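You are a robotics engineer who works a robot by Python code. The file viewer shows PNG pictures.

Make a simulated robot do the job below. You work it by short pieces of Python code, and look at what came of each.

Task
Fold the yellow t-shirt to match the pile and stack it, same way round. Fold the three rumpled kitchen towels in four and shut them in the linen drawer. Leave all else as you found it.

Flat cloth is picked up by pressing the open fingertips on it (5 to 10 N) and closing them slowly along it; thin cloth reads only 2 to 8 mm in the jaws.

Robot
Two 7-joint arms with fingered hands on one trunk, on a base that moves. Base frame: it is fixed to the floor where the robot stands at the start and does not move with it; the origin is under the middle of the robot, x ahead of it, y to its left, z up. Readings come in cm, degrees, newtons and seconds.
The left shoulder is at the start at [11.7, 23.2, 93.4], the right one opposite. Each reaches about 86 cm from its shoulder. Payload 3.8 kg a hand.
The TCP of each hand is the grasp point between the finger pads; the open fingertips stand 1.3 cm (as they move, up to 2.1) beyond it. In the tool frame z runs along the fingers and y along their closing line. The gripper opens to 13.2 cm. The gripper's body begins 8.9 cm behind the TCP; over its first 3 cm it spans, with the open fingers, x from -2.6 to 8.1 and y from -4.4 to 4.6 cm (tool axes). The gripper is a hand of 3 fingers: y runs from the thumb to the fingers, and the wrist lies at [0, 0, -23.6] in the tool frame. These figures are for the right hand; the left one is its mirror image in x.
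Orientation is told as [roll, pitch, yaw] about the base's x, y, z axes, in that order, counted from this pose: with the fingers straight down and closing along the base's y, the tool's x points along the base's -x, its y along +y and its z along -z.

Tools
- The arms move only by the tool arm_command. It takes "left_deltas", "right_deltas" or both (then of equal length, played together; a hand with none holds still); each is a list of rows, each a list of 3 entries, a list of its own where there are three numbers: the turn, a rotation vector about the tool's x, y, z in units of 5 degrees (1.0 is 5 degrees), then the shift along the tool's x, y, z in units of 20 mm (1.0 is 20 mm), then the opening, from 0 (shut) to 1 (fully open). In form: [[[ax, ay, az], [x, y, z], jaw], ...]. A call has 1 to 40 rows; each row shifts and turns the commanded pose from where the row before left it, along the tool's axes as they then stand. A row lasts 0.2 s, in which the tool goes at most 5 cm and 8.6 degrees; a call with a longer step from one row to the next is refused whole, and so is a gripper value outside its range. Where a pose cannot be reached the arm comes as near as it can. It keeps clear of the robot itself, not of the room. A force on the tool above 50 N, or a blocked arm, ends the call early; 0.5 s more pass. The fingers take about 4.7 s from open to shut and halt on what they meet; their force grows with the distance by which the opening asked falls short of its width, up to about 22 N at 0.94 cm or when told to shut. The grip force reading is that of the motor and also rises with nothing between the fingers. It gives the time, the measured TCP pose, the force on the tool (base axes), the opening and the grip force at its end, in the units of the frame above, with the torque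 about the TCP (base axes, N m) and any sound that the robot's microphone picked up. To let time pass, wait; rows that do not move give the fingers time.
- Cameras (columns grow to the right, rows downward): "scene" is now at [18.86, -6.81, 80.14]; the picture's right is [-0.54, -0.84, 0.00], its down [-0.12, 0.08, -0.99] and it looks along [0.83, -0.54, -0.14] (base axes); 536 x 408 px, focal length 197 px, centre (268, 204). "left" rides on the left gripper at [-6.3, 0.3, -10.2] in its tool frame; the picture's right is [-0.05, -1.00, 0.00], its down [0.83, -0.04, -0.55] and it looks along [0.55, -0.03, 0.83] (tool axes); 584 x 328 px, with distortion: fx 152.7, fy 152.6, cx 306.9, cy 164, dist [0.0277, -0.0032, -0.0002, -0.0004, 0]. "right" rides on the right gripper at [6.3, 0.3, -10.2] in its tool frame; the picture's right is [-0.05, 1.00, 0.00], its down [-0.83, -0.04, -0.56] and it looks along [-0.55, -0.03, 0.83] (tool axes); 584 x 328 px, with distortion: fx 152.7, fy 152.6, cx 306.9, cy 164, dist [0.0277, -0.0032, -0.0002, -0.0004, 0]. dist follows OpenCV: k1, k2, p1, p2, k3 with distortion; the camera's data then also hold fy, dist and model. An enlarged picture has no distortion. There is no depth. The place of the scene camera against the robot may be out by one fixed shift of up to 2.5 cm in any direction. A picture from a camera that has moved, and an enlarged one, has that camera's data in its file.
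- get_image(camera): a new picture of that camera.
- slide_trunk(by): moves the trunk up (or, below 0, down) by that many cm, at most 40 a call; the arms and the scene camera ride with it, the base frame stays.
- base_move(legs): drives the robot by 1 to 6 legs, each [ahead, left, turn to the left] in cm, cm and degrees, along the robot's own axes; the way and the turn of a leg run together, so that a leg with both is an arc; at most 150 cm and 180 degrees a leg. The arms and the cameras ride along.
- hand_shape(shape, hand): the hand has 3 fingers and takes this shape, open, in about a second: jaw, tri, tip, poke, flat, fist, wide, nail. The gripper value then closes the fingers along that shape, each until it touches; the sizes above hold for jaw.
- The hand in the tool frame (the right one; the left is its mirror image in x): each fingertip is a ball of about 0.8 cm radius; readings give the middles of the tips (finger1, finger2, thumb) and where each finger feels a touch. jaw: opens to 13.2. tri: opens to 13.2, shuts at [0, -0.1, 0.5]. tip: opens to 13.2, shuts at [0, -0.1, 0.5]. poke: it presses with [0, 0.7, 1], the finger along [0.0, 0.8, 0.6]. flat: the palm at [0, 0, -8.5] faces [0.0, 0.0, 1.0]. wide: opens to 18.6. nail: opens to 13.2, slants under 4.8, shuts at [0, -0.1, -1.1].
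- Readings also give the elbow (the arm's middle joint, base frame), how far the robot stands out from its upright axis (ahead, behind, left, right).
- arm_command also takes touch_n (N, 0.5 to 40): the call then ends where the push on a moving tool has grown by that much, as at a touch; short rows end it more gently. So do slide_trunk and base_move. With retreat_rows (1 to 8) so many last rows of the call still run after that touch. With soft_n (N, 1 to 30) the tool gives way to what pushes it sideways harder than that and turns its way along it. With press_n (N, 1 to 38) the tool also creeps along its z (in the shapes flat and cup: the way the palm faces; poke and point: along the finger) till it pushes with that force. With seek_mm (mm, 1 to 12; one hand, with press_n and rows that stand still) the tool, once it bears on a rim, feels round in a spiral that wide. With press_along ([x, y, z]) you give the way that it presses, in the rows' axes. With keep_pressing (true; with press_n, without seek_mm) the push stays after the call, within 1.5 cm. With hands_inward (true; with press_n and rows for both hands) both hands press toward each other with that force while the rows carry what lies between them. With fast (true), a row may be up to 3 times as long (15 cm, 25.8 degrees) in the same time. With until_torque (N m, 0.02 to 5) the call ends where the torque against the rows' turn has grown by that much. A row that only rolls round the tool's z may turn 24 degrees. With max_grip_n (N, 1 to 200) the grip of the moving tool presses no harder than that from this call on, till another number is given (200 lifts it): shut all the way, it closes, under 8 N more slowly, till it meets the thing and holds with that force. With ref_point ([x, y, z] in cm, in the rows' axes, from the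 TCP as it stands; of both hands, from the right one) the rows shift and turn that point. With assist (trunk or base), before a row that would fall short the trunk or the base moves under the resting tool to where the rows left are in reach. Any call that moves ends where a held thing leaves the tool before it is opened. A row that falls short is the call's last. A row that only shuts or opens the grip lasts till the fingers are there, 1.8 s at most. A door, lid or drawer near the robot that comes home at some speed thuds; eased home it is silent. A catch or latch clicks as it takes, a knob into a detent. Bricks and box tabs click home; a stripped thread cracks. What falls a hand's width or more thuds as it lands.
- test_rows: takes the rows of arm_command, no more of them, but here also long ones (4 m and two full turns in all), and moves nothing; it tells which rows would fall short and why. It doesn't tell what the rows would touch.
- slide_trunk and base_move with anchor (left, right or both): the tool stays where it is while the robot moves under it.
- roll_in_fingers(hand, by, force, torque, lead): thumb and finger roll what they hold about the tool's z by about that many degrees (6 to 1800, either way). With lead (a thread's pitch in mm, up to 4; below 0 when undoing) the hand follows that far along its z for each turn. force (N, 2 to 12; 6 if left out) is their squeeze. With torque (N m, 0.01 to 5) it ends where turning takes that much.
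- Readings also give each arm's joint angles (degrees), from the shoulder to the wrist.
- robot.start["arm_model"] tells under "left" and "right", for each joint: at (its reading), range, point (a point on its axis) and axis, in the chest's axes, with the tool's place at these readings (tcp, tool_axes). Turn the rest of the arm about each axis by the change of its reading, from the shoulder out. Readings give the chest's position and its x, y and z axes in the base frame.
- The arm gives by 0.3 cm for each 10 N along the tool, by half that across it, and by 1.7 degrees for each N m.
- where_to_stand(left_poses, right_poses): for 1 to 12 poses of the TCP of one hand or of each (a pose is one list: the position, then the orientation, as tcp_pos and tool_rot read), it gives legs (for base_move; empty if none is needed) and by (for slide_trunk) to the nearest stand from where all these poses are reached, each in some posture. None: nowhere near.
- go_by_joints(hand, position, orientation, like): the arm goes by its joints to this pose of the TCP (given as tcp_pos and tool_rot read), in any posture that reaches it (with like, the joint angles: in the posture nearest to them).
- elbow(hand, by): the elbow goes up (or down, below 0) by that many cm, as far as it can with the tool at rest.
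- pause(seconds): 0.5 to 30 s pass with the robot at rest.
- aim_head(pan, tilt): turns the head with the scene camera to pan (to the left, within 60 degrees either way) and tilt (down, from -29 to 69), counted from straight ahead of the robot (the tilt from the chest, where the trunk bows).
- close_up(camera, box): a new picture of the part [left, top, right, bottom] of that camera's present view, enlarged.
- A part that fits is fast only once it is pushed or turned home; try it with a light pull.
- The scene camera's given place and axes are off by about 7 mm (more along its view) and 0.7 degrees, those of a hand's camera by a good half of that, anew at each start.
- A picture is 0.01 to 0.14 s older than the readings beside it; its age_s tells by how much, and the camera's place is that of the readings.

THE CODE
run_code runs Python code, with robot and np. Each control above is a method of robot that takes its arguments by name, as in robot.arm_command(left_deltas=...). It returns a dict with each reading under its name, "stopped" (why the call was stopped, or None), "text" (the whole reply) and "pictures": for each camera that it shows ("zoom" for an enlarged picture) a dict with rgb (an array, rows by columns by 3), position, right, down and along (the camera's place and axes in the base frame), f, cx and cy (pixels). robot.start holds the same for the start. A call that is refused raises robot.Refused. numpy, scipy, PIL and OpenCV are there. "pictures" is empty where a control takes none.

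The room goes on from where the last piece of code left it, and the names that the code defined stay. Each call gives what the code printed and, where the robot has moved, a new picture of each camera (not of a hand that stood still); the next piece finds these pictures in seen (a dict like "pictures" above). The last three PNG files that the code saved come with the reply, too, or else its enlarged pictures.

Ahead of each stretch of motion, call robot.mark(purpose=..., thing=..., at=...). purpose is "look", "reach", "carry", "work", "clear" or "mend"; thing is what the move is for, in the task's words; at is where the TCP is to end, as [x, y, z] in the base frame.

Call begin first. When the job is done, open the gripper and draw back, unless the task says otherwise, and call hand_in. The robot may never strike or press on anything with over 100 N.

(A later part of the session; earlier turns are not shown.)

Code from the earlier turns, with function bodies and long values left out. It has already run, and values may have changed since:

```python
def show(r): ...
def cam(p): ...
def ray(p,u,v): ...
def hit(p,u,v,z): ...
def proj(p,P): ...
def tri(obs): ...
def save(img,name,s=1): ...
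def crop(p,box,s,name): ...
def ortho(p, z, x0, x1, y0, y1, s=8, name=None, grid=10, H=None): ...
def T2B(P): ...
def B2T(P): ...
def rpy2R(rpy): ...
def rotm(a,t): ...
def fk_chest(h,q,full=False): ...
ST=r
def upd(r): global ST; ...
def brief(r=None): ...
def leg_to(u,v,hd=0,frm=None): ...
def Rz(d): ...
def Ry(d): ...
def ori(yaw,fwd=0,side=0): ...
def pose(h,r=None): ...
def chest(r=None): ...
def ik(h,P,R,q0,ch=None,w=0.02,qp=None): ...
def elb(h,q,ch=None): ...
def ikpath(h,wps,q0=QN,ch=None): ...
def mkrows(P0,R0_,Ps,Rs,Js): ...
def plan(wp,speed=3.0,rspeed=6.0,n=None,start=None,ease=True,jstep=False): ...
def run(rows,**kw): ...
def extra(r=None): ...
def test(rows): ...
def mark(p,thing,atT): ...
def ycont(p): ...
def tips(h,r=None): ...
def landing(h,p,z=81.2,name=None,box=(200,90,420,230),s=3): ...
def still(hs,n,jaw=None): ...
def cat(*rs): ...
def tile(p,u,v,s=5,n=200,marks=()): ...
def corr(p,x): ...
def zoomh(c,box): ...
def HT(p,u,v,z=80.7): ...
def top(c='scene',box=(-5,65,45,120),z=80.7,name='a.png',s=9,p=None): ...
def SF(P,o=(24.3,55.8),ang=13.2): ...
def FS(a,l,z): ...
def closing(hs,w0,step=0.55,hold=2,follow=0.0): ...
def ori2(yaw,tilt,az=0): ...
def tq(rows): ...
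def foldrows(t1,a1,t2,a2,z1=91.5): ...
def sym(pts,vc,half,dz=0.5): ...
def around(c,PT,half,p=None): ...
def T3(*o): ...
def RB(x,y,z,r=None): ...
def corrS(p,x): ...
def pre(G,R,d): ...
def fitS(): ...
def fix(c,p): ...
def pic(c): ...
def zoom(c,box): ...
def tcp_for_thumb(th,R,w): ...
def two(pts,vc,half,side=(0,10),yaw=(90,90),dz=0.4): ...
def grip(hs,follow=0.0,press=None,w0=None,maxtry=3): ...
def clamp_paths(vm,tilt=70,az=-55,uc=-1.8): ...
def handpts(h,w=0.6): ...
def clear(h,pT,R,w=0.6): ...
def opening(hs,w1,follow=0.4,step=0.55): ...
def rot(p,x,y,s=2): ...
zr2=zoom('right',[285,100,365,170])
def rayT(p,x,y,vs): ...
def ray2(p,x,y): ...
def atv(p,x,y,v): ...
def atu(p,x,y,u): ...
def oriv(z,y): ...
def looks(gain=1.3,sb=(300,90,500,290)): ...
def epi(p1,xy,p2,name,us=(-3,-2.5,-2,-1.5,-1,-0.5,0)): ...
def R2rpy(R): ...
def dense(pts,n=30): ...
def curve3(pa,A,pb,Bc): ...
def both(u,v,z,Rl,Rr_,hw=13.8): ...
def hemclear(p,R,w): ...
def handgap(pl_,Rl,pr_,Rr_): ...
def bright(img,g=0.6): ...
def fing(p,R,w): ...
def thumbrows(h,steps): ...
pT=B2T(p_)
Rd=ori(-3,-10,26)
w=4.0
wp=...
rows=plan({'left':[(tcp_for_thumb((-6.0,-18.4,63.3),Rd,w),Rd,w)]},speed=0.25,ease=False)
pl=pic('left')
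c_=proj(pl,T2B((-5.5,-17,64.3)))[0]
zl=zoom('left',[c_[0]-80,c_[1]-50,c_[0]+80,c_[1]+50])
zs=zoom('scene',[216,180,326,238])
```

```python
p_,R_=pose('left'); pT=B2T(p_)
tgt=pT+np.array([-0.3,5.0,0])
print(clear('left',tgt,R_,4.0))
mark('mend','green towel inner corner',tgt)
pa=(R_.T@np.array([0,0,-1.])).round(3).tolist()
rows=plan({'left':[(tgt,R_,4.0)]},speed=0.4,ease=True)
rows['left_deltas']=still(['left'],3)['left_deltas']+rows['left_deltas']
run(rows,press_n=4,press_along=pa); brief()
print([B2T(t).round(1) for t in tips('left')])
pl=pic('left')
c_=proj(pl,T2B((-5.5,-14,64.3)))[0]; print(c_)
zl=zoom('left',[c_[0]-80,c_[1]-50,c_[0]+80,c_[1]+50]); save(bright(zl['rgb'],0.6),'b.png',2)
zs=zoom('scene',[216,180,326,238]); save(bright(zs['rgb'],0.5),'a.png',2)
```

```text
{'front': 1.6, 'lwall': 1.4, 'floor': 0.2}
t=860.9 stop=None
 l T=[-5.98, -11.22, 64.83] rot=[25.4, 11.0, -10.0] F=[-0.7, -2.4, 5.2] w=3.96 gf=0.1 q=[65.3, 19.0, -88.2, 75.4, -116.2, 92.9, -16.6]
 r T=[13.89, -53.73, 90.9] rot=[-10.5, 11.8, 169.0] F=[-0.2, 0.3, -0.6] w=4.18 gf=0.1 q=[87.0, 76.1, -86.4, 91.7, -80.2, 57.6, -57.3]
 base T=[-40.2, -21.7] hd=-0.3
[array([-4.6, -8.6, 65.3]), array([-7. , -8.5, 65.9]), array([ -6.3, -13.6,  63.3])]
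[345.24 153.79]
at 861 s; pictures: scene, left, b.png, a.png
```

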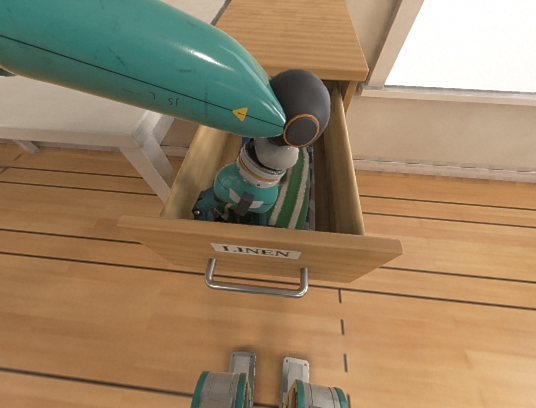

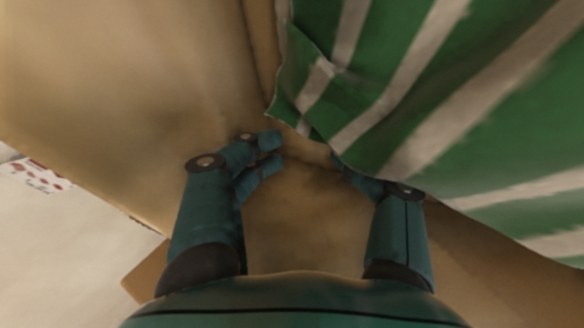

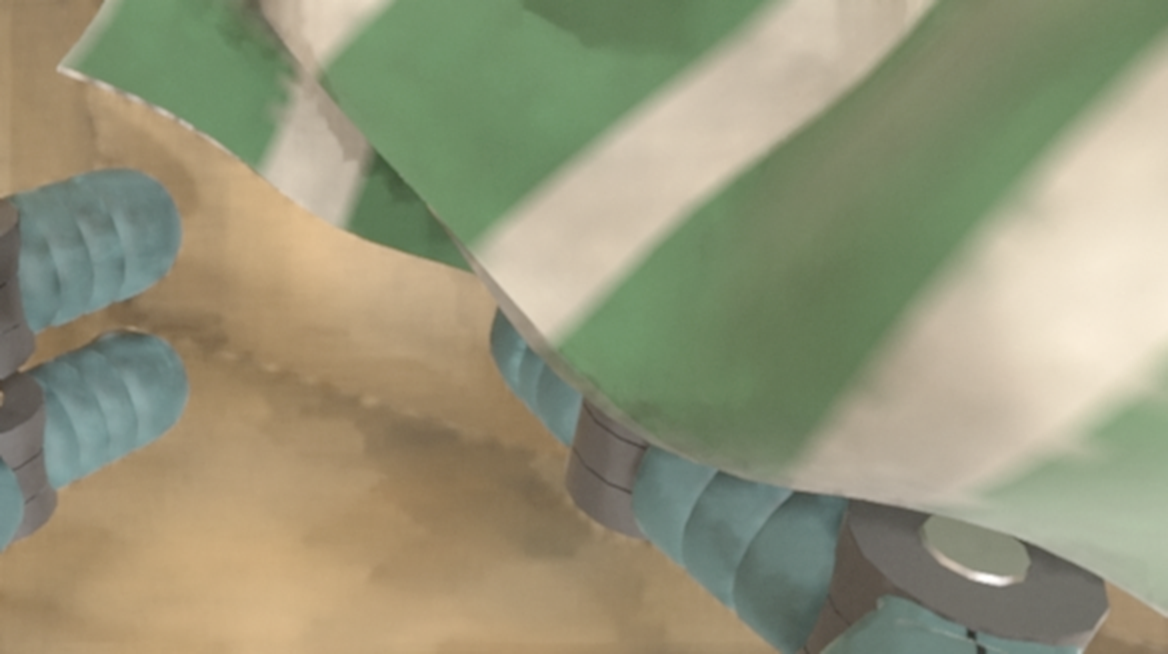

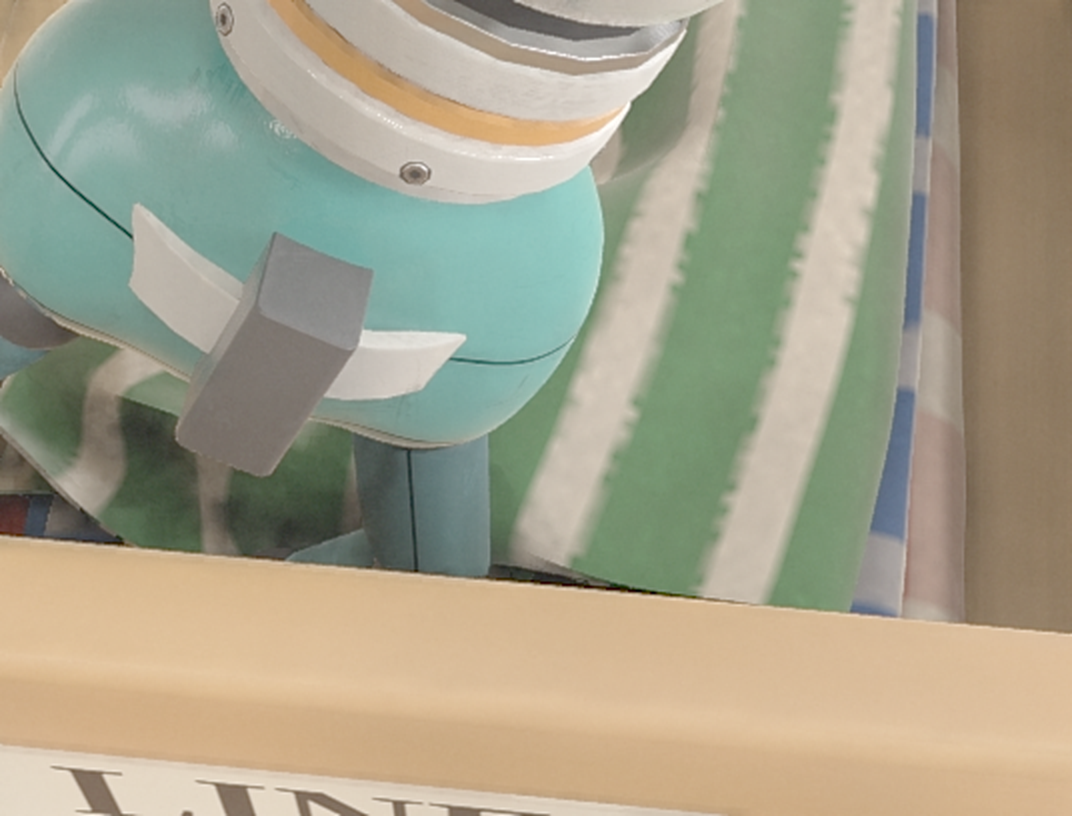

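```python
p_,R_=pose('left'); pT=B2T(p_)
mark('clear','green towel inner corner',(-5.5,-13,74))
wp=[(pT+np.array((-0.4,-0.1,1.3)),ori(-6,-10,26),4.0),(pT+np.array((-0.7,-0.6,4.2)),ori(-10,-8,20),4.0),((-5.5,-13,74),ori(-8,-4,8),4.0)]
for x in wp: print(clear('left',*x))
rows=plan({'left':wp},speed=1.1); print(tq(rows))
run(rows); brief()
pl=pic('left')
c_=proj(pl,T2B((-4,-16,64.3)))[0]; print(c_)
zl=zoom('left',[c_[0]-100,c_[1]-70,c_[0]+100,c_[1]+40]); save(bright(zl['rgb'],0.6),'b.png',2)
zs=zoom('scene',[196,120,336,240]); save(bright(zs['rgb'],0.55),'a.png',2)
```

```text
{'front': 1.3, 'lwall': 1.6, 'floor': 1.0}
{'front': 1.0, 'lwall': 1.8}
{'front': 2.2, 'lwall': 2.6}
every row is in reach
t=863.8 stop=None
 l T=[-5.54, -12.9, 73.73] rot=[7.8, 5.2, -16.2] F=[-0.3, -0.3, -0.5] w=4.03 gf=0.1 q=[67.7, 35.4, -79.8, 103.5, -114.8, 88.1, -13.8]
 r T=[13.91, -53.72, 90.9] rot=[-10.5, 11.8, 169.0] F=[-0.1, 0.2, -0.4] w=4.18 gf=0.0 q=[87.0, 76.2, -86.4, 91.8, -80.2, 57.6, -57.3]
 base T=[-40.2, -21.7] hd=-0.3
[344.9  97.8]
at 864 s; pictures: scene, left, b.png, a.png
```

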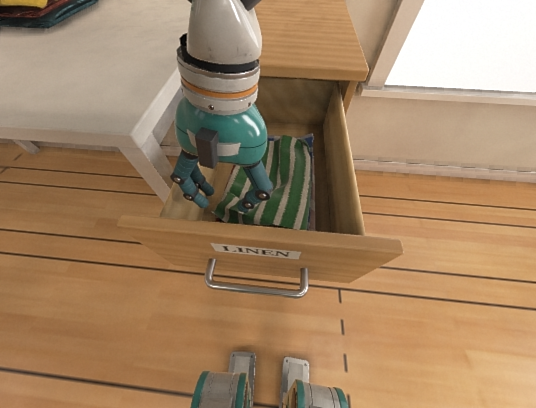

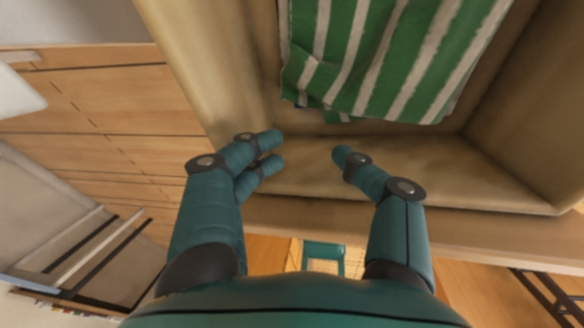

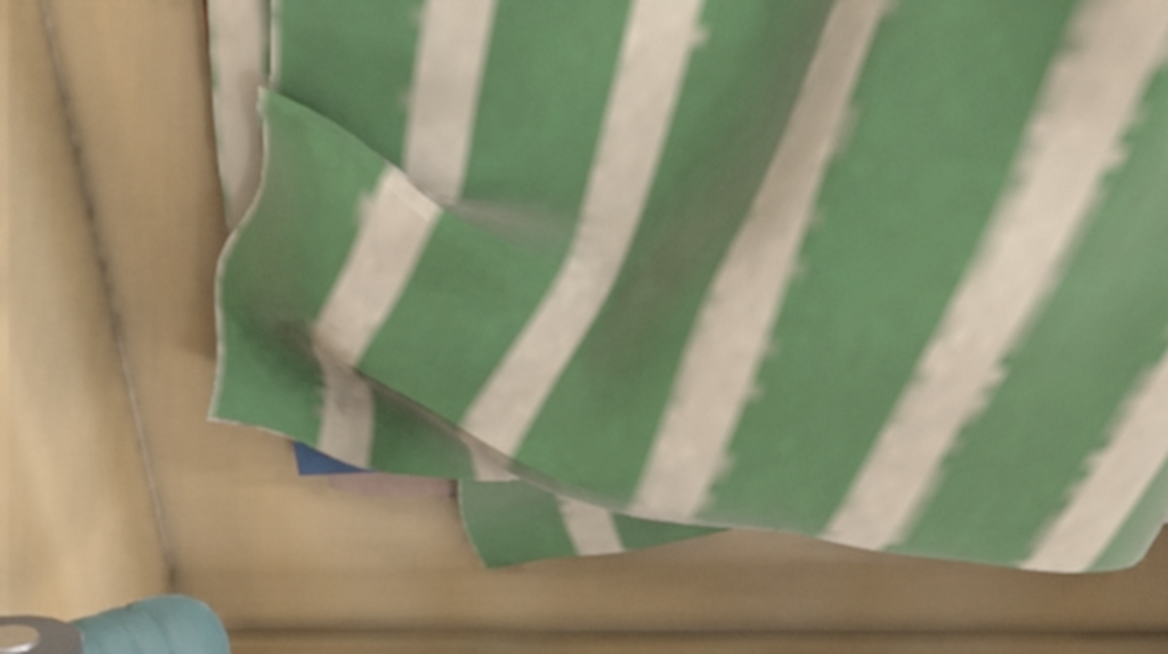

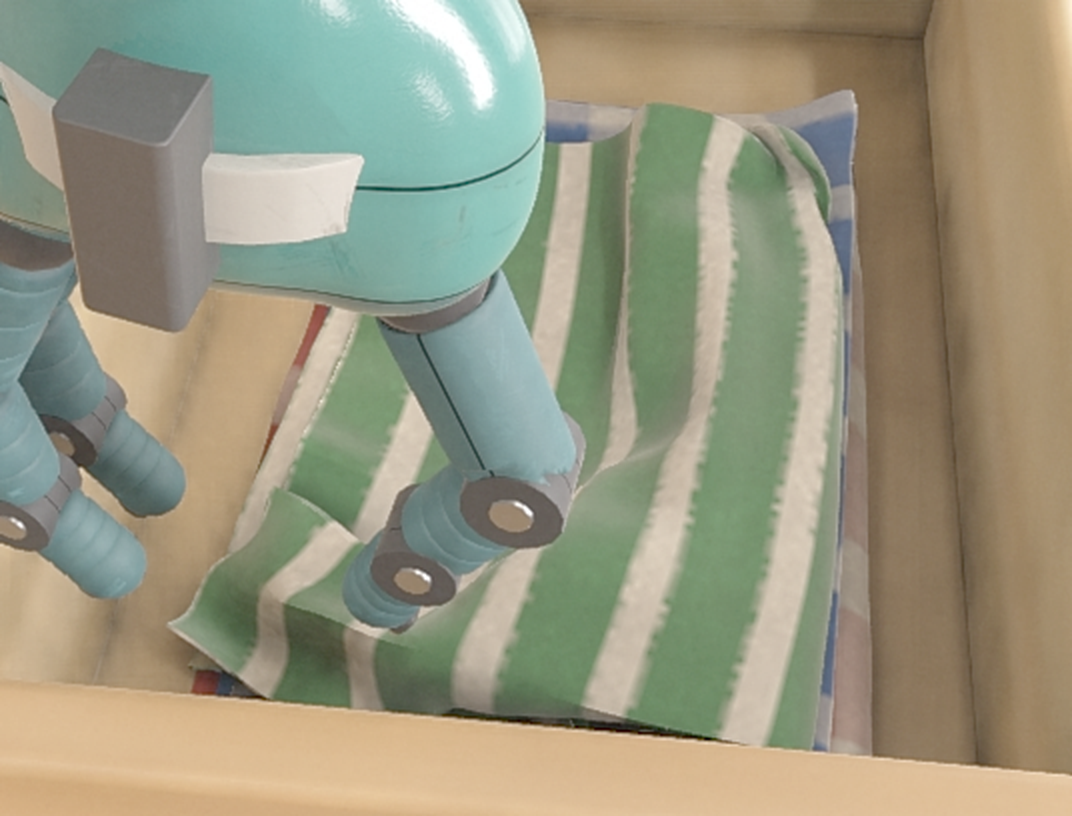

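```python
zl864=zl; zs864=zs
for nm,px in {'inner tip':(487,567),'inner left':(458,482),'outer corner':(210,418),'blue':(298,473),'red':(345,495),'fold near':(1140,565),'pleat0':(262,90),'pleat1':(442,208)}.items():
    print(nm,[HT(zl,px[0]/2,px[1]/2,z).round(1).tolist() for z in (63.0,64.3,65.5,67)])
for nm,a,b in [('outer corner',(210,418),(170,626)),('pleat0',(262,90),(275,488)),('pleat1',(442,208),(358,542)),('ridge',(358,370),(286,602)),('stripe4 L edge',(825,535),(585,705)),('stripe4 R',(885,548),(638,718)),('stripe5 L',(1025,567),(720,738)),('stripe3 L',(635,515),(455,705))]:
    print(nm,T3((zl,a[0]/2,a[1]/2),(zs,b[0]/2,b[1]/2)))
for nm,px in {'lower corner':(190,662),'far right':(830,190),'far top':(650,104),'far':(560,143),'blue far':(853,92)}.items():
    print(nm,[HT(zs,px[0]/2,px[1]/2,z).round(1).tolist() for z in (63.0,64.3,65.5,67)])
pr=pic('right')
zr=zoom('right',[140,100,250,200]); save(bright(zr['rgb'],0.6),'c.png',2)
save(bright(pl['rgb'],0.6),'b.png',2)
```

```text
inner tip [[-7.9, -13.8, 63.0], [-7.3, -13.9, 64.3], [-6.7, -13.9, 65.5], [-6.1, -14.0, 67.0]]
inner left [[-5.8, -13.1, 63.0], [-5.3, -13.2, 64.3], [-4.9, -13.3, 65.5], [-4.4, -13.4, 67.0]]
outer corner [[-4.2, -7.5, 63.0], [-3.9, -7.9, 64.3], [-3.5, -8.3, 65.5], [-3.1, -8.9, 67.0]]
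blue [[-5.5, -9.4, 63.0], [-5.1, -9.7, 64.3], [-4.7, -10.0, 65.5], [-4.1, -10.4, 67.0]]
red [[-6.1, -10.5, 63.0], [-5.6, -10.7, 64.3], [-5.1, -11.0, 65.5], [-4.6, -11.3, 67.0]]
fold near [[-7.9, -28.0, 63.0], [-7.3, -27.2, 64.3], [-6.8, -26.5, 65.5], [-6.1, -25.5, 67.0]]
pleat0 [[1.6, -9.6, 63.0], [1.6, -9.9, 64.3], [1.6, -10.2, 65.5], [1.6, -10.6, 67.0]]
pleat1 [[-0.5, -12.9, 63.0], [-0.3, -13.0, 64.3], [-0.2, -13.1, 65.5], [-0.0, -13.2, 67.0]]
outer corner (array([-3.5, -8.3, 65.6]), [0.06, 0.06])
pleat0 (array([  1.6, -10.1,  65.3]), [0.08, 0.08])
pleat1 (array([ -0.2, -13. ,  65.6]), [0.14, 0.14])
ridge (array([ -2.6, -11.4,  66. ]), [0.09, 0.09])
stripe4 L edge (array([ -5.4, -19.9,  67.3]), [0.13, 0.13])
stripe4 R (array([ -5.6, -21.1,  67.2]), [0.0, 0.0])
stripe5 L (array([ -6. , -23.3,  67.4]), [0.15, 0.15])
stripe3 L (array([ -5.3, -16.6,  66.4]), [0.18, 0.18])
lower corner [[-3.2, -8.1, 63.0], [-3.9, -8.6, 64.3], [-4.5, -9.0, 65.5], [-5.2, -9.6, 67.0]]
far right [[18.6, -26.6, 63.0], [17.2, -26.4, 64.3], [15.8, -26.2, 65.5], [14.1, -25.9, 67.0]]
far top [[22.7, -19.7, 63.0], [21.0, -19.7, 64.3], [19.5, -19.7, 65.5], [17.7, -19.8, 67.0]]
far [[20.1, -16.4, 63.0], [18.5, -16.6, 64.3], [17.1, -16.7, 65.5], [15.4, -16.9, 67.0]]
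blue far [[24.2, -27.5, 63.0], [22.6, -27.2, 64.3], [21.0, -27.0, 65.5], [19.1, -26.7, 67.0]]
at 864 s; pictures: c.png, b.png
```

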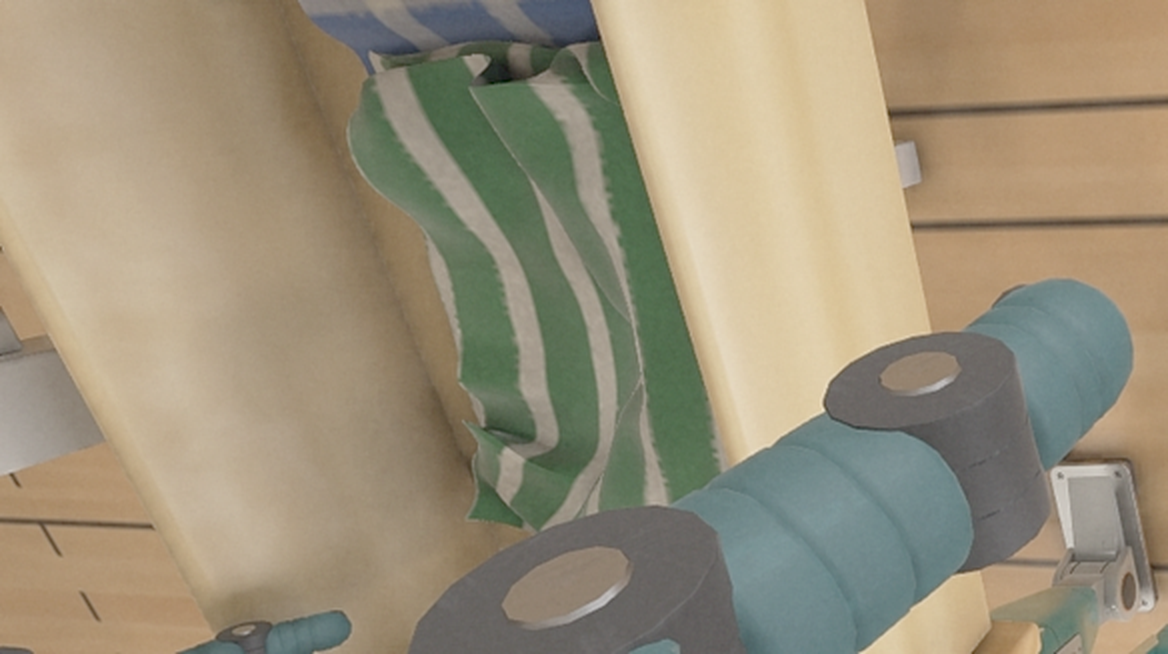

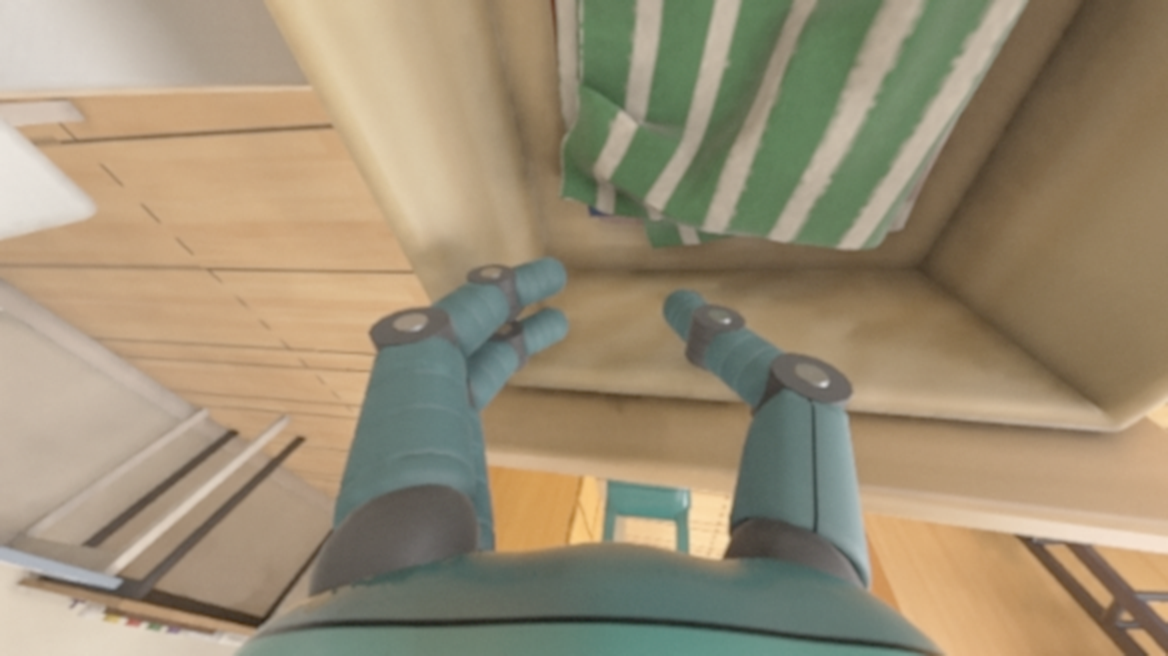

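```python
def campose(h,pT,R):
    s=1 if h=='right' else -1
    return B2T(T2B(pT)+R@np.array([s*6.3,0.3,-10.2]))
pl_,Rl_=pose('left')
for pT_,R_ in [((-11.5,-37,86),ori(180,5,15)),((-10,-38,86),ori(180,10,20)),((-9,-36,85),ori(160,10,20))]:
    rows=plan({'right':[(pT_,R_,4.2)]},speed=3.5)
    print(campose('right',pT_,R_).round(1),clear('right',pT_,R_,4.2),tq(rows))
    try: print(handgap(B2T(pl_),Rl_,pT_,R_))
    except Exception as e: print(e)
    pp=dict(pr); P=T2B(pT_); pp['position']=P+R_@np.array([6.3,0.3,-10.2]); pp['right']=R_@np.array([-0.05,1,0]); pp['down']=R_@np.array([-0.83,-0.04,-0.56]); pp['along']=R_@np.array([-0.55,-0.03,0.83])
    print(proj(pp,[T2B((-6.5,-14,64.3)),T2B((-6.5,-22,66)),T2B((-6.5,-29.8,75))]).round(0).tolist())
save(pr['rgb'],'c.png',1.5)
print(ST['text'][-900:])
```

```text
[ -6.1 -40.   96.3] {} every row is in reach
15.2
[[230.0, 83.0], [259.0, 83.0], [275.0, 83.0]]
[ -5.5 -41.9  96.4] {} every row is in reach
16.1
[[244.0, 100.0], [269.0, 101.0], [280.0, 103.0]]
[ -4.9 -41.9  94.6] {} every row is in reach
13.9
[[259.0, 124.0], [281.0, 117.0], [290.0, 117.0]]
 2.74, 0.48], [1.23, 2.78, 0.41], [-0.02, -2.91, 0.41]]
left_joint angles: [67.7, 35.4, -79.8, 103.5, -114.8, 88.1, -13.8]
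left_elbow: [36.68, 2.72, 104.02]
right_tcp_pos: [49.24, -66.05, 90.9]
right_tool_rot: [-10.5, 11.8, 169.0]
right_wrist_force: [-0.1, 0.2, -0.4]
right_wrist_torque: [-0.03, -0.06, 0.0]
right_gripper_width: 4.18
right_gripper_force: 0.0
right_shape: jaw
right_fingertips: [[1.2, 2.85, 0.44], [-1.29, 2.86, 0.45], [-0.06, -2.94, 0.46]]
right_joint angles: [87.0, 76.2, -86.4, 91.8, -80.2, 57.6, -57.3]
right_elbow: [16.4, -78.18, 121.91]
left joints allow a turn about the tool's z of: [160.0, -200.0]
trunk travel left (down, up): [-47.0, 1.2]
robot x, y, heading: [0.95, -25.81, -9.5]
stands out: [60.0, 28.0, 40.0, 56.0]
chest position: [0.23, -26.06, 117.38]
chest axes: [[0.971, -0.1584, -0.1792], [0.161, 0.9869, 0.0], [0.1769, -0.0289, 0.9838]]
head pan, tilt: [6.0, 58.0]
at 864 s; pictures: scene, c.png
```

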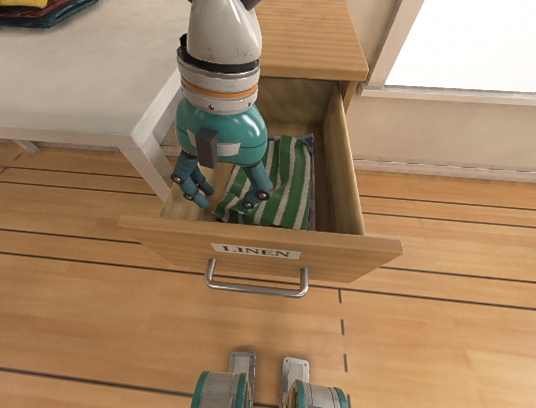

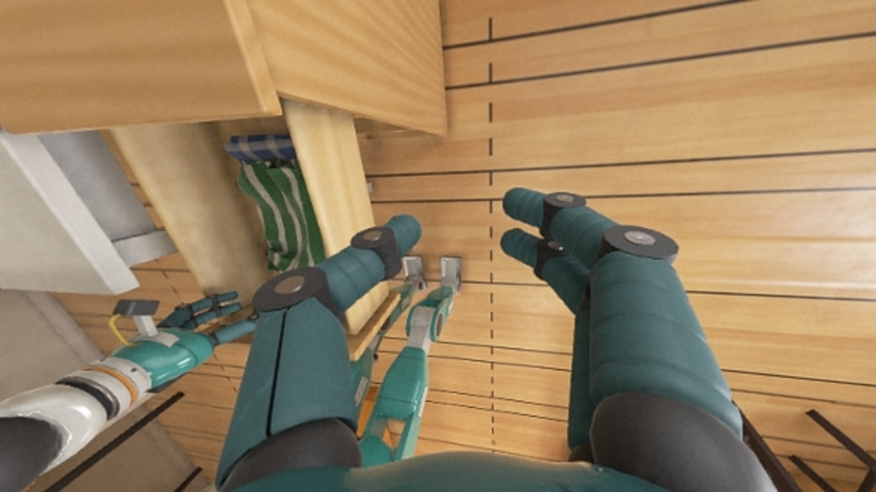

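```python
pT_,R_=(-11,-38,86),ori(180,8,18)
mark('look','green towel inner corner',pT_)
rows=plan({'right':[(pT_,R_,4.2)]},speed=3.5); print(tq(rows))
run(rows); brief()
pr=pic('right')
c_=proj(pr,T2B((-4,-16,64.5)))[0]; print(c_,B2T(pr['position']).round(1))
zr=zoom('right',[c_[0]-45,c_[1]-30,c_[0]+45,c_[1]+25]); save(bright(zr['rgb'],0.55),'b.png',2)
c2=proj(pr,T2B((6,-17,64.5)))[0]
zr2=zoom('right',[c2[0]-90,c2[1]-60,c2[0]+90,c2[1]+70]); save(bright(zr2['rgb'],0.6),'c.png',2)
```

```text
every row is in reach
t=867.9 stop=None
 l T=[-5.53, -12.91, 73.76] rot=[7.9, 5.3, -16.3] F=[-0.5, -0.3, -0.4] w=4.03 gf=0.1 q=[67.7, 35.3, -79.8, 103.3, -114.7, 88.1, -13.9]
 r T=[-11.05, -37.97, 86.1] rot=[-18.1, 7.9, 169.3] F=[-0.1, 0.0, -0.5] w=4.18 gf=0.0 q=[28.9, 58.1, -31.0, 143.4, -118.4, 87.9, -19.0]
 base T=[-40.2, -21.7] hd=-0.3
[237.59  76.16] [ -6.9 -41.3  95.3]
Traceback (most recent call last):
  File "code305", line 9, in <module>
    zr2=zoom('right',[c2[0]-90,c2[1]-60,c2[0]+90,c2[1]+70]); save(bright(zr2['rgb'],0.6),'c.png',2)
  File "code82", line 17, in zoom
    def zoom(c,box): return fix(c,robot.close_up(camera=c,box=[int(b) for b in box])['pictures']['zoom'])
                                  ~~~~~~~~~~~~~~^^^^^^^^^^^^^^^^^^^^^^^^^^^^^^^^^^^^
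Refused: -50 is not a number from 0 to 328
at 868 s; pictures: scene, right, b.png
```

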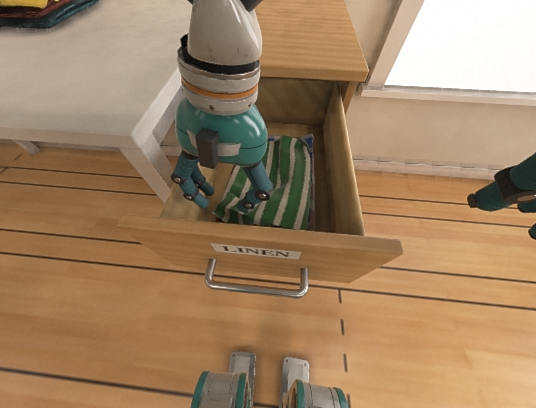

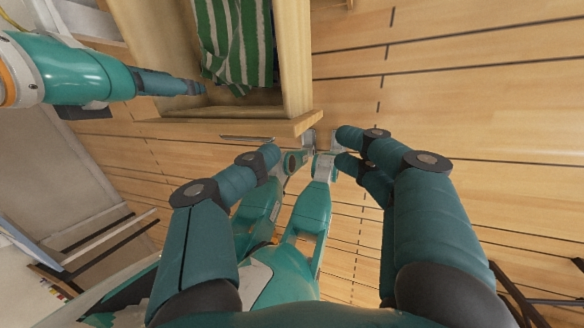

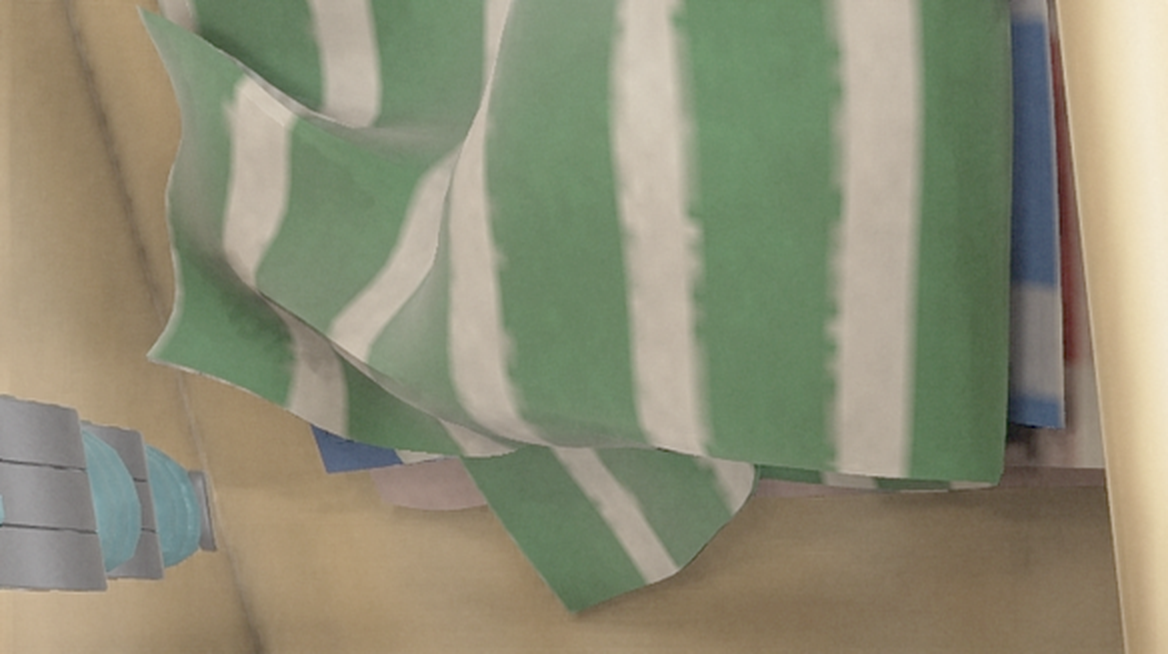

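```python
zr868=zr
for nm,a,b in [('tip',(575,613),(487,567)),('s1a',(647,583),(577,555)),('s1b',(678,572),(622,551)),('left',(463,458),(458,482)),('red',(390,503),(345,495)),('blue',(327,472),(298,473)),('outer corner',(147,357),(210,418)),('stripe4',(645,445),(825,535)),('pleat0',(139,8),(262,90))]:
    print(nm,T3((zr,a[0]/2,a[1]/2),(zl864,b[0]/2,b[1]/2)))
for px in [(575,613),(463,458),(733,512),(755,465),(480,508),(800,497),(1100,487),(997,485),(1060,428)]:
    print(px,[HT(zr,px[0]/2,px[1]/2,z).round(1).tolist() for z in (62.8,64,65,66.5)])
```

```text
tip (array([ -8. , -13.7,  63.4]), [0.25, 0.25])
s1a (array([ -7.5, -15.8,  63.7]), [0.22, 0.22])
s1b (array([ -7.3, -16.8,  64. ]), [0.24, 0.24])
left (array([ -5.3, -13.2,  64.8]), [0.18, 0.18])
red (array([ -5.9, -10.5,  64. ]), [0.25, 0.25])
blue (array([-5.3, -9.6, 64.4]), [0.29, 0.29])
outer corner (array([-3.5, -8.6, 66.7]), [0.29, 0.29])
stripe4 (array([ -5.3, -19.7,  67.9]), [0.28, 0.28])
pleat0 (array([  1.4, -10.4,  66.6]), [0.23, 0.23])
(575, 613) [[-8.2, -13.0, 62.8], [-8.2, -14.1, 64.0], [-8.1, -15.0, 65.0], [-8.1, -16.3, 66.5]]
(463, 458) [[-5.4, -11.2, 62.8], [-5.4, -12.3, 64.0], [-5.5, -13.2, 65.0], [-5.6, -14.6, 66.5]]
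(733, 512) [[-6.5, -17.2, 62.8], [-6.6, -18.1, 64.0], [-6.6, -18.8, 65.0], [-6.6, -19.9, 66.5]]
(755, 465) [[-5.8, -17.8, 62.8], [-5.8, -18.7, 64.0], [-5.9, -19.4, 65.0], [-5.9, -20.5, 66.5]]
(480, 508) [[-6.3, -11.3, 62.8], [-6.3, -12.4, 64.0], [-6.3, -13.3, 65.0], [-6.3, -14.7, 66.5]]
(800, 497) [[-6.3, -18.7, 62.8], [-6.4, -19.5, 64.0], [-6.4, -20.2, 65.0], [-6.4, -21.3, 66.5]]
(1100, 487) [[-6.4, -24.9, 62.8], [-6.4, -25.5, 64.0], [-6.5, -26.0, 65.0], [-6.5, -26.7, 66.5]]
(997, 485) [[-6.3, -22.8, 62.8], [-6.3, -23.5, 64.0], [-6.3, -24.1, 65.0], [-6.4, -24.9, 66.5]]
(1060, 428) [[-5.5, -24.2, 62.8], [-5.5, -24.8, 64.0], [-5.6, -25.4, 65.0], [-5.6, -26.2, 66.5]]
at 868 s; pictures: none, as the robot has not moved
```

```python
camT=np.array([-6.3,0.3,-10.2]); rt=np.array([-0.05,-1,0]); dn=np.array([0.83,-0.04,-0.55]); al=np.array([0.55,-0.03,0.83])
def toolpt(px,py,x):
    d=al+rt*(px-306.9)/152.7+dn*(py-164)/152.6
    return (camT+d*(x-camT[0])/d[0]).round(2)
for nm,px in {'w1.9 distal':(345,157),'w1.9 mid':(394,184),'w4 distal':(359,158),'w4 mid':(406,187),'w8.8 distal':(387,160),'w8.8 mid':(426,194)}.items():
    print(nm,[toolpt(*px,x).tolist() for x in (-0.8,-0.9,-1.0)])
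print('tip w1.9',toolpt(327,153,0),'w4',toolpt(342,154,0))
for yaw,fwd,side,w in [(-8,-8,24,3.0),(-12,-8,24,3.0),(-5,-8,24,3.0),(-8,-8,24,2.4)]:
    R_=ori(yaw,fwd,side); s=''
    for th in [(-7.2,-14.7,63.5),(-7.2,-11.6,63.5)]:
        p_=tcp_for_thumb(th,R_,w)
        s+='\n   %s %s'%(clear('left',p_,R_,w),[x.tolist() for x in fing(p_,R_,w)])
    print(yaw,fwd,side,w,s)
```

```text
w1.9 distal [[-0.8, -2.76, -0.78], [-0.9, -2.7, -0.95], [-1.0, -2.65, -1.12]]
w1.9 mid [[-0.8, -4.99, -3.59], [-0.9, -4.89, -3.71], [-1.0, -4.79, -3.83]]
w4 distal [[-0.8, -3.76, -0.84], [-0.9, -3.69, -1.01], [-1.0, -3.62, -1.18]]
w4 mid [[-0.8, -5.56, -3.81], [-0.9, -5.46, -3.92], [-1.0, -5.35, -4.04]]
w8.8 distal [[-0.8, -5.76, -0.95], [-0.9, -5.65, -1.12], [-1.0, -5.54, -1.29]]
w8.8 mid [[-0.8, -6.37, -4.31], [-0.9, -6.25, -4.42], [-1.0, -6.13, -4.53]]
tip w1.9 [ 0.   -1.77  1.13] w4 [ 0.   -3.05  1.07]
-8 -8 24 3.0 
   {'front': 0.9, 'floor': -0.1} [[-5.3, -10.5, 65.0], [-7.6, -10.3, 65.5]]
   {'front': 0.9, 'lwall': 0.2, 'floor': -0.1} [[-5.3, -7.4, 65.0], [-7.6, -7.2, 65.5]]
-12 -8 24 3.0 
   {'front': 0.9, 'floor': -0.1} [[-4.9, -10.7, 64.9], [-7.3, -10.3, 65.5]]
   {'front': 0.9, 'lwall': 0.2, 'floor': -0.1} [[-4.9, -7.6, 64.9], [-7.3, -7.2, 65.5]]
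-5 -8 24 3.0 
   {'front': 0.7, 'floor': -0.1} [[-5.5, -10.5, 65.1], [-7.8, -10.3, 65.5]]
   {'front': 0.7, 'lwall': 0.3, 'floor': -0.1} [[-5.5, -7.4, 65.1], [-7.8, -7.2, 65.5]]
-8 -8 24 2.4 
   {'front': 0.8, 'floor': -0.1} [[-5.3, -11.1, 64.8], [-7.7, -10.8, 65.3]]
   {'front': 0.8, 'lwall': 0.8, 'floor': -0.1} [[-5.3, -8.0, 64.8], [-7.7, -7.7, 65.3]]
at 868 s; pictures: none, as the robot has not moved
```

```python
Rd=ori(-8,-10,28); w=2.4
mark('mend','green towel inner corner',tcp_for_thumb((-7.2,-14.9,63.6),Rd,w))
wp=[(tcp_for_thumb((-7.0,-15.0,69.3),Rd,w),ori(-8,-9,22),w),(tcp_for_thumb((-7.2,-14.9,64.7),Rd,w),Rd,w)]
pr_,Rr_=pose('right')
for x in wp: print(clear('left',*x),handgap(x[0],x[1],B2T(pr_),Rr_))
rows=plan({'left':wp},speed=1.1,rspeed=4); print(tq(rows))
run(rows)
rows=plan({'left':[(tcp_for_thumb((-7.2,-14.9,63.0),Rd,w),Rd,w)]},speed=0.25,ease=False)
run(rows,touch_n=2.5); brief()
print([B2T(t).round(1) for t in tips('left')])
pr=pic('right')
c_=proj(pr,T2B((-5,-14,64.5)))[0]
zr=zoom('right',[c_[0]-45,c_[1]-28,c_[0]+45,c_[1]+25]); save(bright(zr['rgb'],0.55),'a.png',2)
pl=pic('left')
c_=proj(pl,T2B((-6.5,-13.5,63.5)))[0]
zl=zoom('left',[c_[0]-70,c_[1]-40,c_[0]+70,c_[1]+40]); save(bright(zl['rgb'],0.55),'b.png',2)
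```

```text
{'front': 1.1} 10.7
{'front': 0.9, 'floor': 1.1} 9.0
every row is in reach
STOPPED stopped in row 7 (left hand): the force on the tool changed by as much as was asked; the commanded pose now lies on the row's line, as far along as the tool got
t=872.3 stop=stopped in row 7 (left hand): the force on the tool changed by as much as was asked; the commanded pose now lies on the row's line, as far along as the tool got
 l T=[-6.82, -13.29, 64.55] rot=[26.6, 13.4, -14.2] F=[-0.4, -0.3, 1.4] w=2.27 gf=0.0 q=[66.5, 13.8, -90.6, 70.7, -114.4, 93.6, -20.0]
 r T=[-11.03, -37.99, 86.11] rot=[-18.1, 7.9, 169.4] F=[0.0, 0.0, -0.2] w=4.18 gf=0.0 q=[28.9, 58.1, -31.0, 143.3, -118.3, 87.8, -19.2]
 base T=[-40.2, -21.7] hd=-0.3
[array([ -5.4, -11.3,  64.6]), array([ -7.7, -11.2,  65.1]), array([ -7.3, -15. ,  63.2])]
at 872 s; pictures: scene, left, a.png, b.png
```

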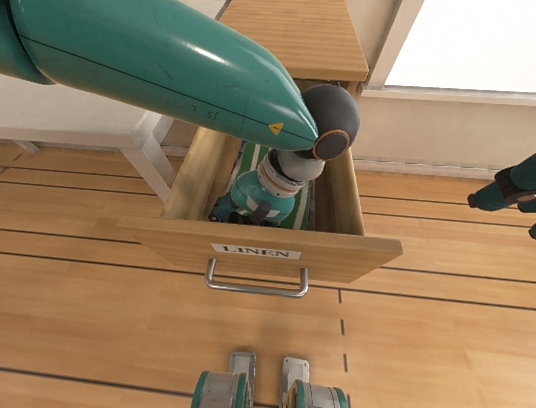

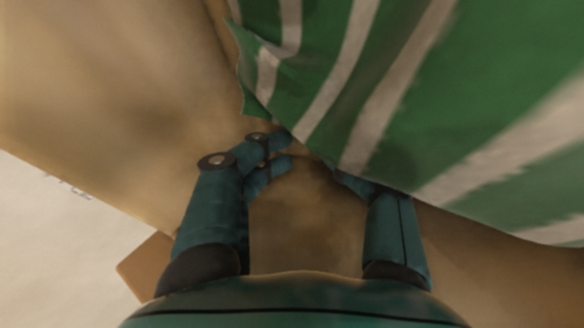

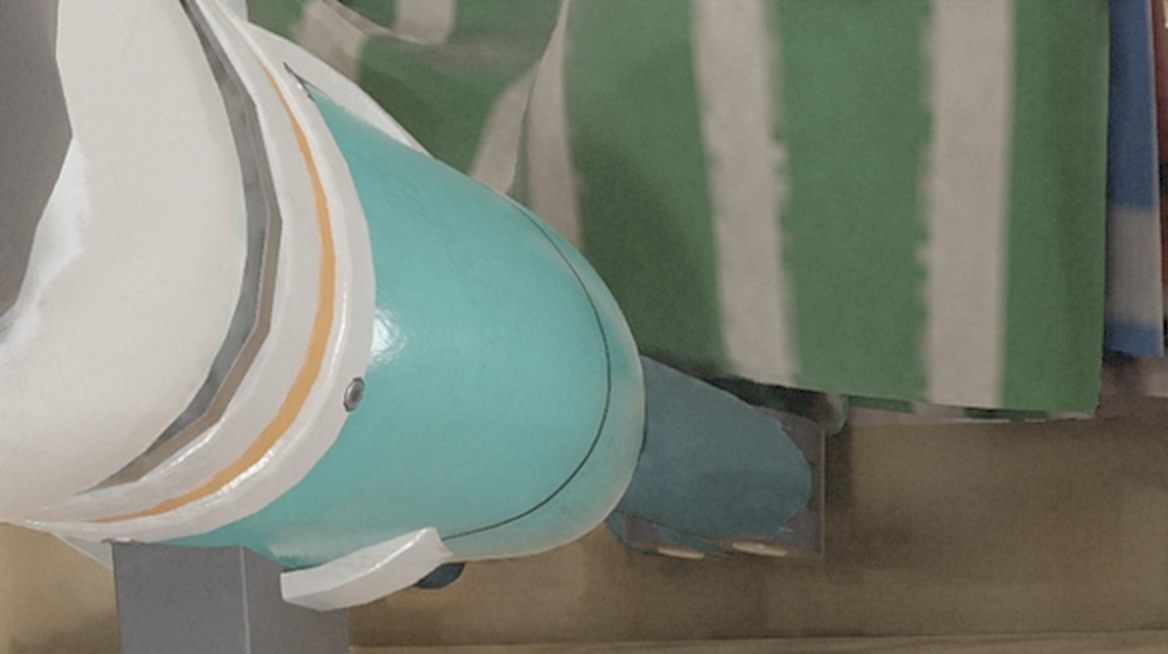

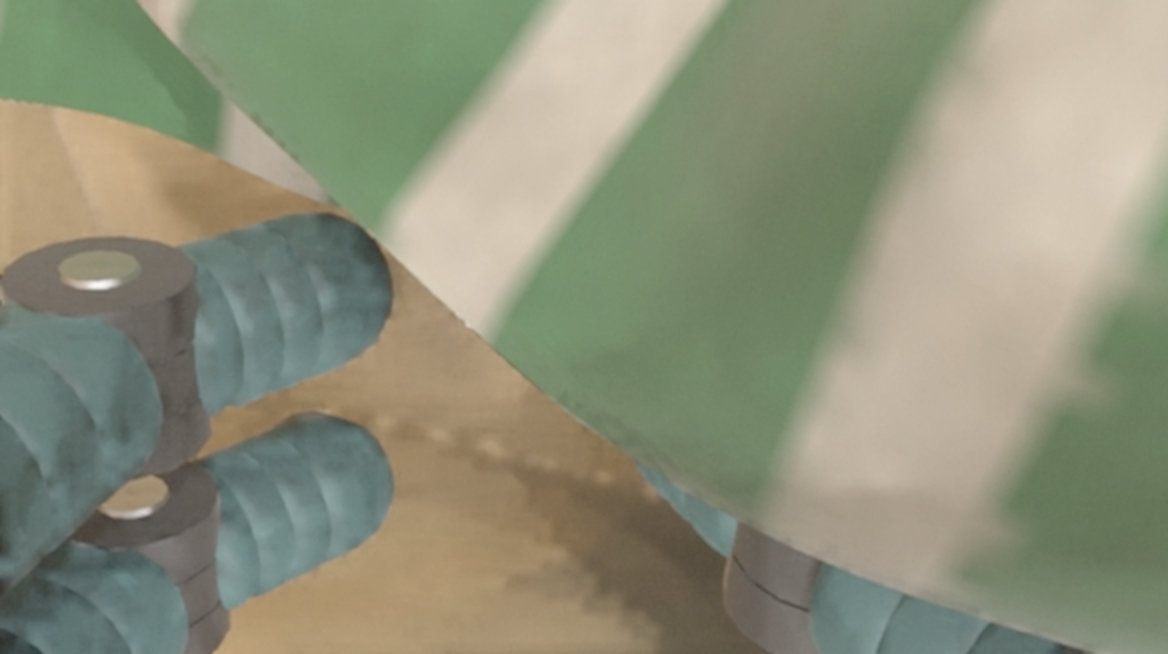

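```python
p_,R_=pose('left'); pT=B2T(p_)
tgt=pT+np.array([0.15,3.3,0])
mark('mend','green towel inner corner',tgt)
pa=(R_.T@np.array([0,0,-1.])).round(3).tolist()
rows=plan({'left':[(tgt,R_,2.4)]},speed=0.4,ease=True)
rows['left_deltas']=still(['left'],2)['left_deltas']+rows['left_deltas']
run(rows,press_n=3,press_along=pa); brief()
print([B2T(t).round(1) for t in tips('left')])
pr=pic('right')
c_=proj(pr,T2B((-5,-14,64.5)))[0]
zr=zoom('right',[c_[0]-45,c_[1]-28,c_[0]+45,c_[1]+25]); save(bright(zr['rgb'],0.55),'c.png',1.5)
if not ST['stopped']:
    p_,R_=pose('left'); pT=B2T(p_)
    mark('clear','green towel inner corner',(-4.5,-12.5,75))
    wp=[(pT+np.array((0,-0.1,1.3)),ori(-8,-10,28),2.4),(pT+np.array((0.1,-0.9,4.2)),ori(-8,-9,22),2.4),((-4.5,-12.5,75),ori(-5,-4,6),2.4)]
    for x in wp: print(clear('left',*x))
    rows=plan({'left':wp},speed=1.3); print(tq(rows))
    run(rows); brief()
    pr=pic('right')
    zr=zoom('right',[c_[0]-45,c_[1]-28,c_[0]+45,c_[1]+25]); save(bright(zr['rgb'],0.55),'a.png',2)
    pl=pic('left')
    c_=proj(pl,T2B((-4,-16,64.3)))[0]
    zl=zoom('left',[c_[0]-100,c_[1]-70,c_[0]+100,c_[1]+40]); save(bright(zl['rgb'],0.6),'b.png',2)
```

```text
t=875.3 stop=None
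 l T=[-6.64, -9.98, 64.55] rot=[26.5, 13.4, -14.2] F=[-0.5, -1.4, 2.6] w=2.34 gf=0.0 q=[66.0, 19.4, -91.2, 75.9, -114.9, 92.5, -20.1]
 r T=[-11.03, -38.0, 86.11] rot=[-18.1, 7.9, 169.4] F=[-0.2, 0.2, -0.4] w=4.18 gf=0.1 q=[28.9, 58.1, -31.0, 143.3, -118.3, 87.8, -19.2]
 base T=[-40.2, -21.7] hd=-0.3
[array([-5.2, -8. , 64.6]), array([-7.5, -7.9, 65.1]), array([ -7.1, -11.7,  63.2])]
{'front': 1.0, 'lwall': 1.1, 'floor': 1.0}
{'front': 1.1, 'lwall': 1.7}
{}
every row is in reach
t=877.8 stop=None
 l T=[-4.46, -12.52, 74.88] rot=[6.2, 4.7, -13.9] F=[-0.4, -0.4, -0.3] w=2.27 gf=0.1 q=[69.1, 37.7, -79.3, 104.0, -112.5, 86.1, -13.1]
 r T=[-11.02, -37.99, 86.11] rot=[-18.1, 7.9, 169.4] F=[0.1, 0.4, -0.2] w=4.18 gf=0.1 q=[28.9, 58.2, -31.0, 143.3, -118.3, 87.8, -19.2]
 base T=[-40.2, -21.7] hd=-0.3
at 878 s; pictures: scene, left, c.png, a.png, b.png
```

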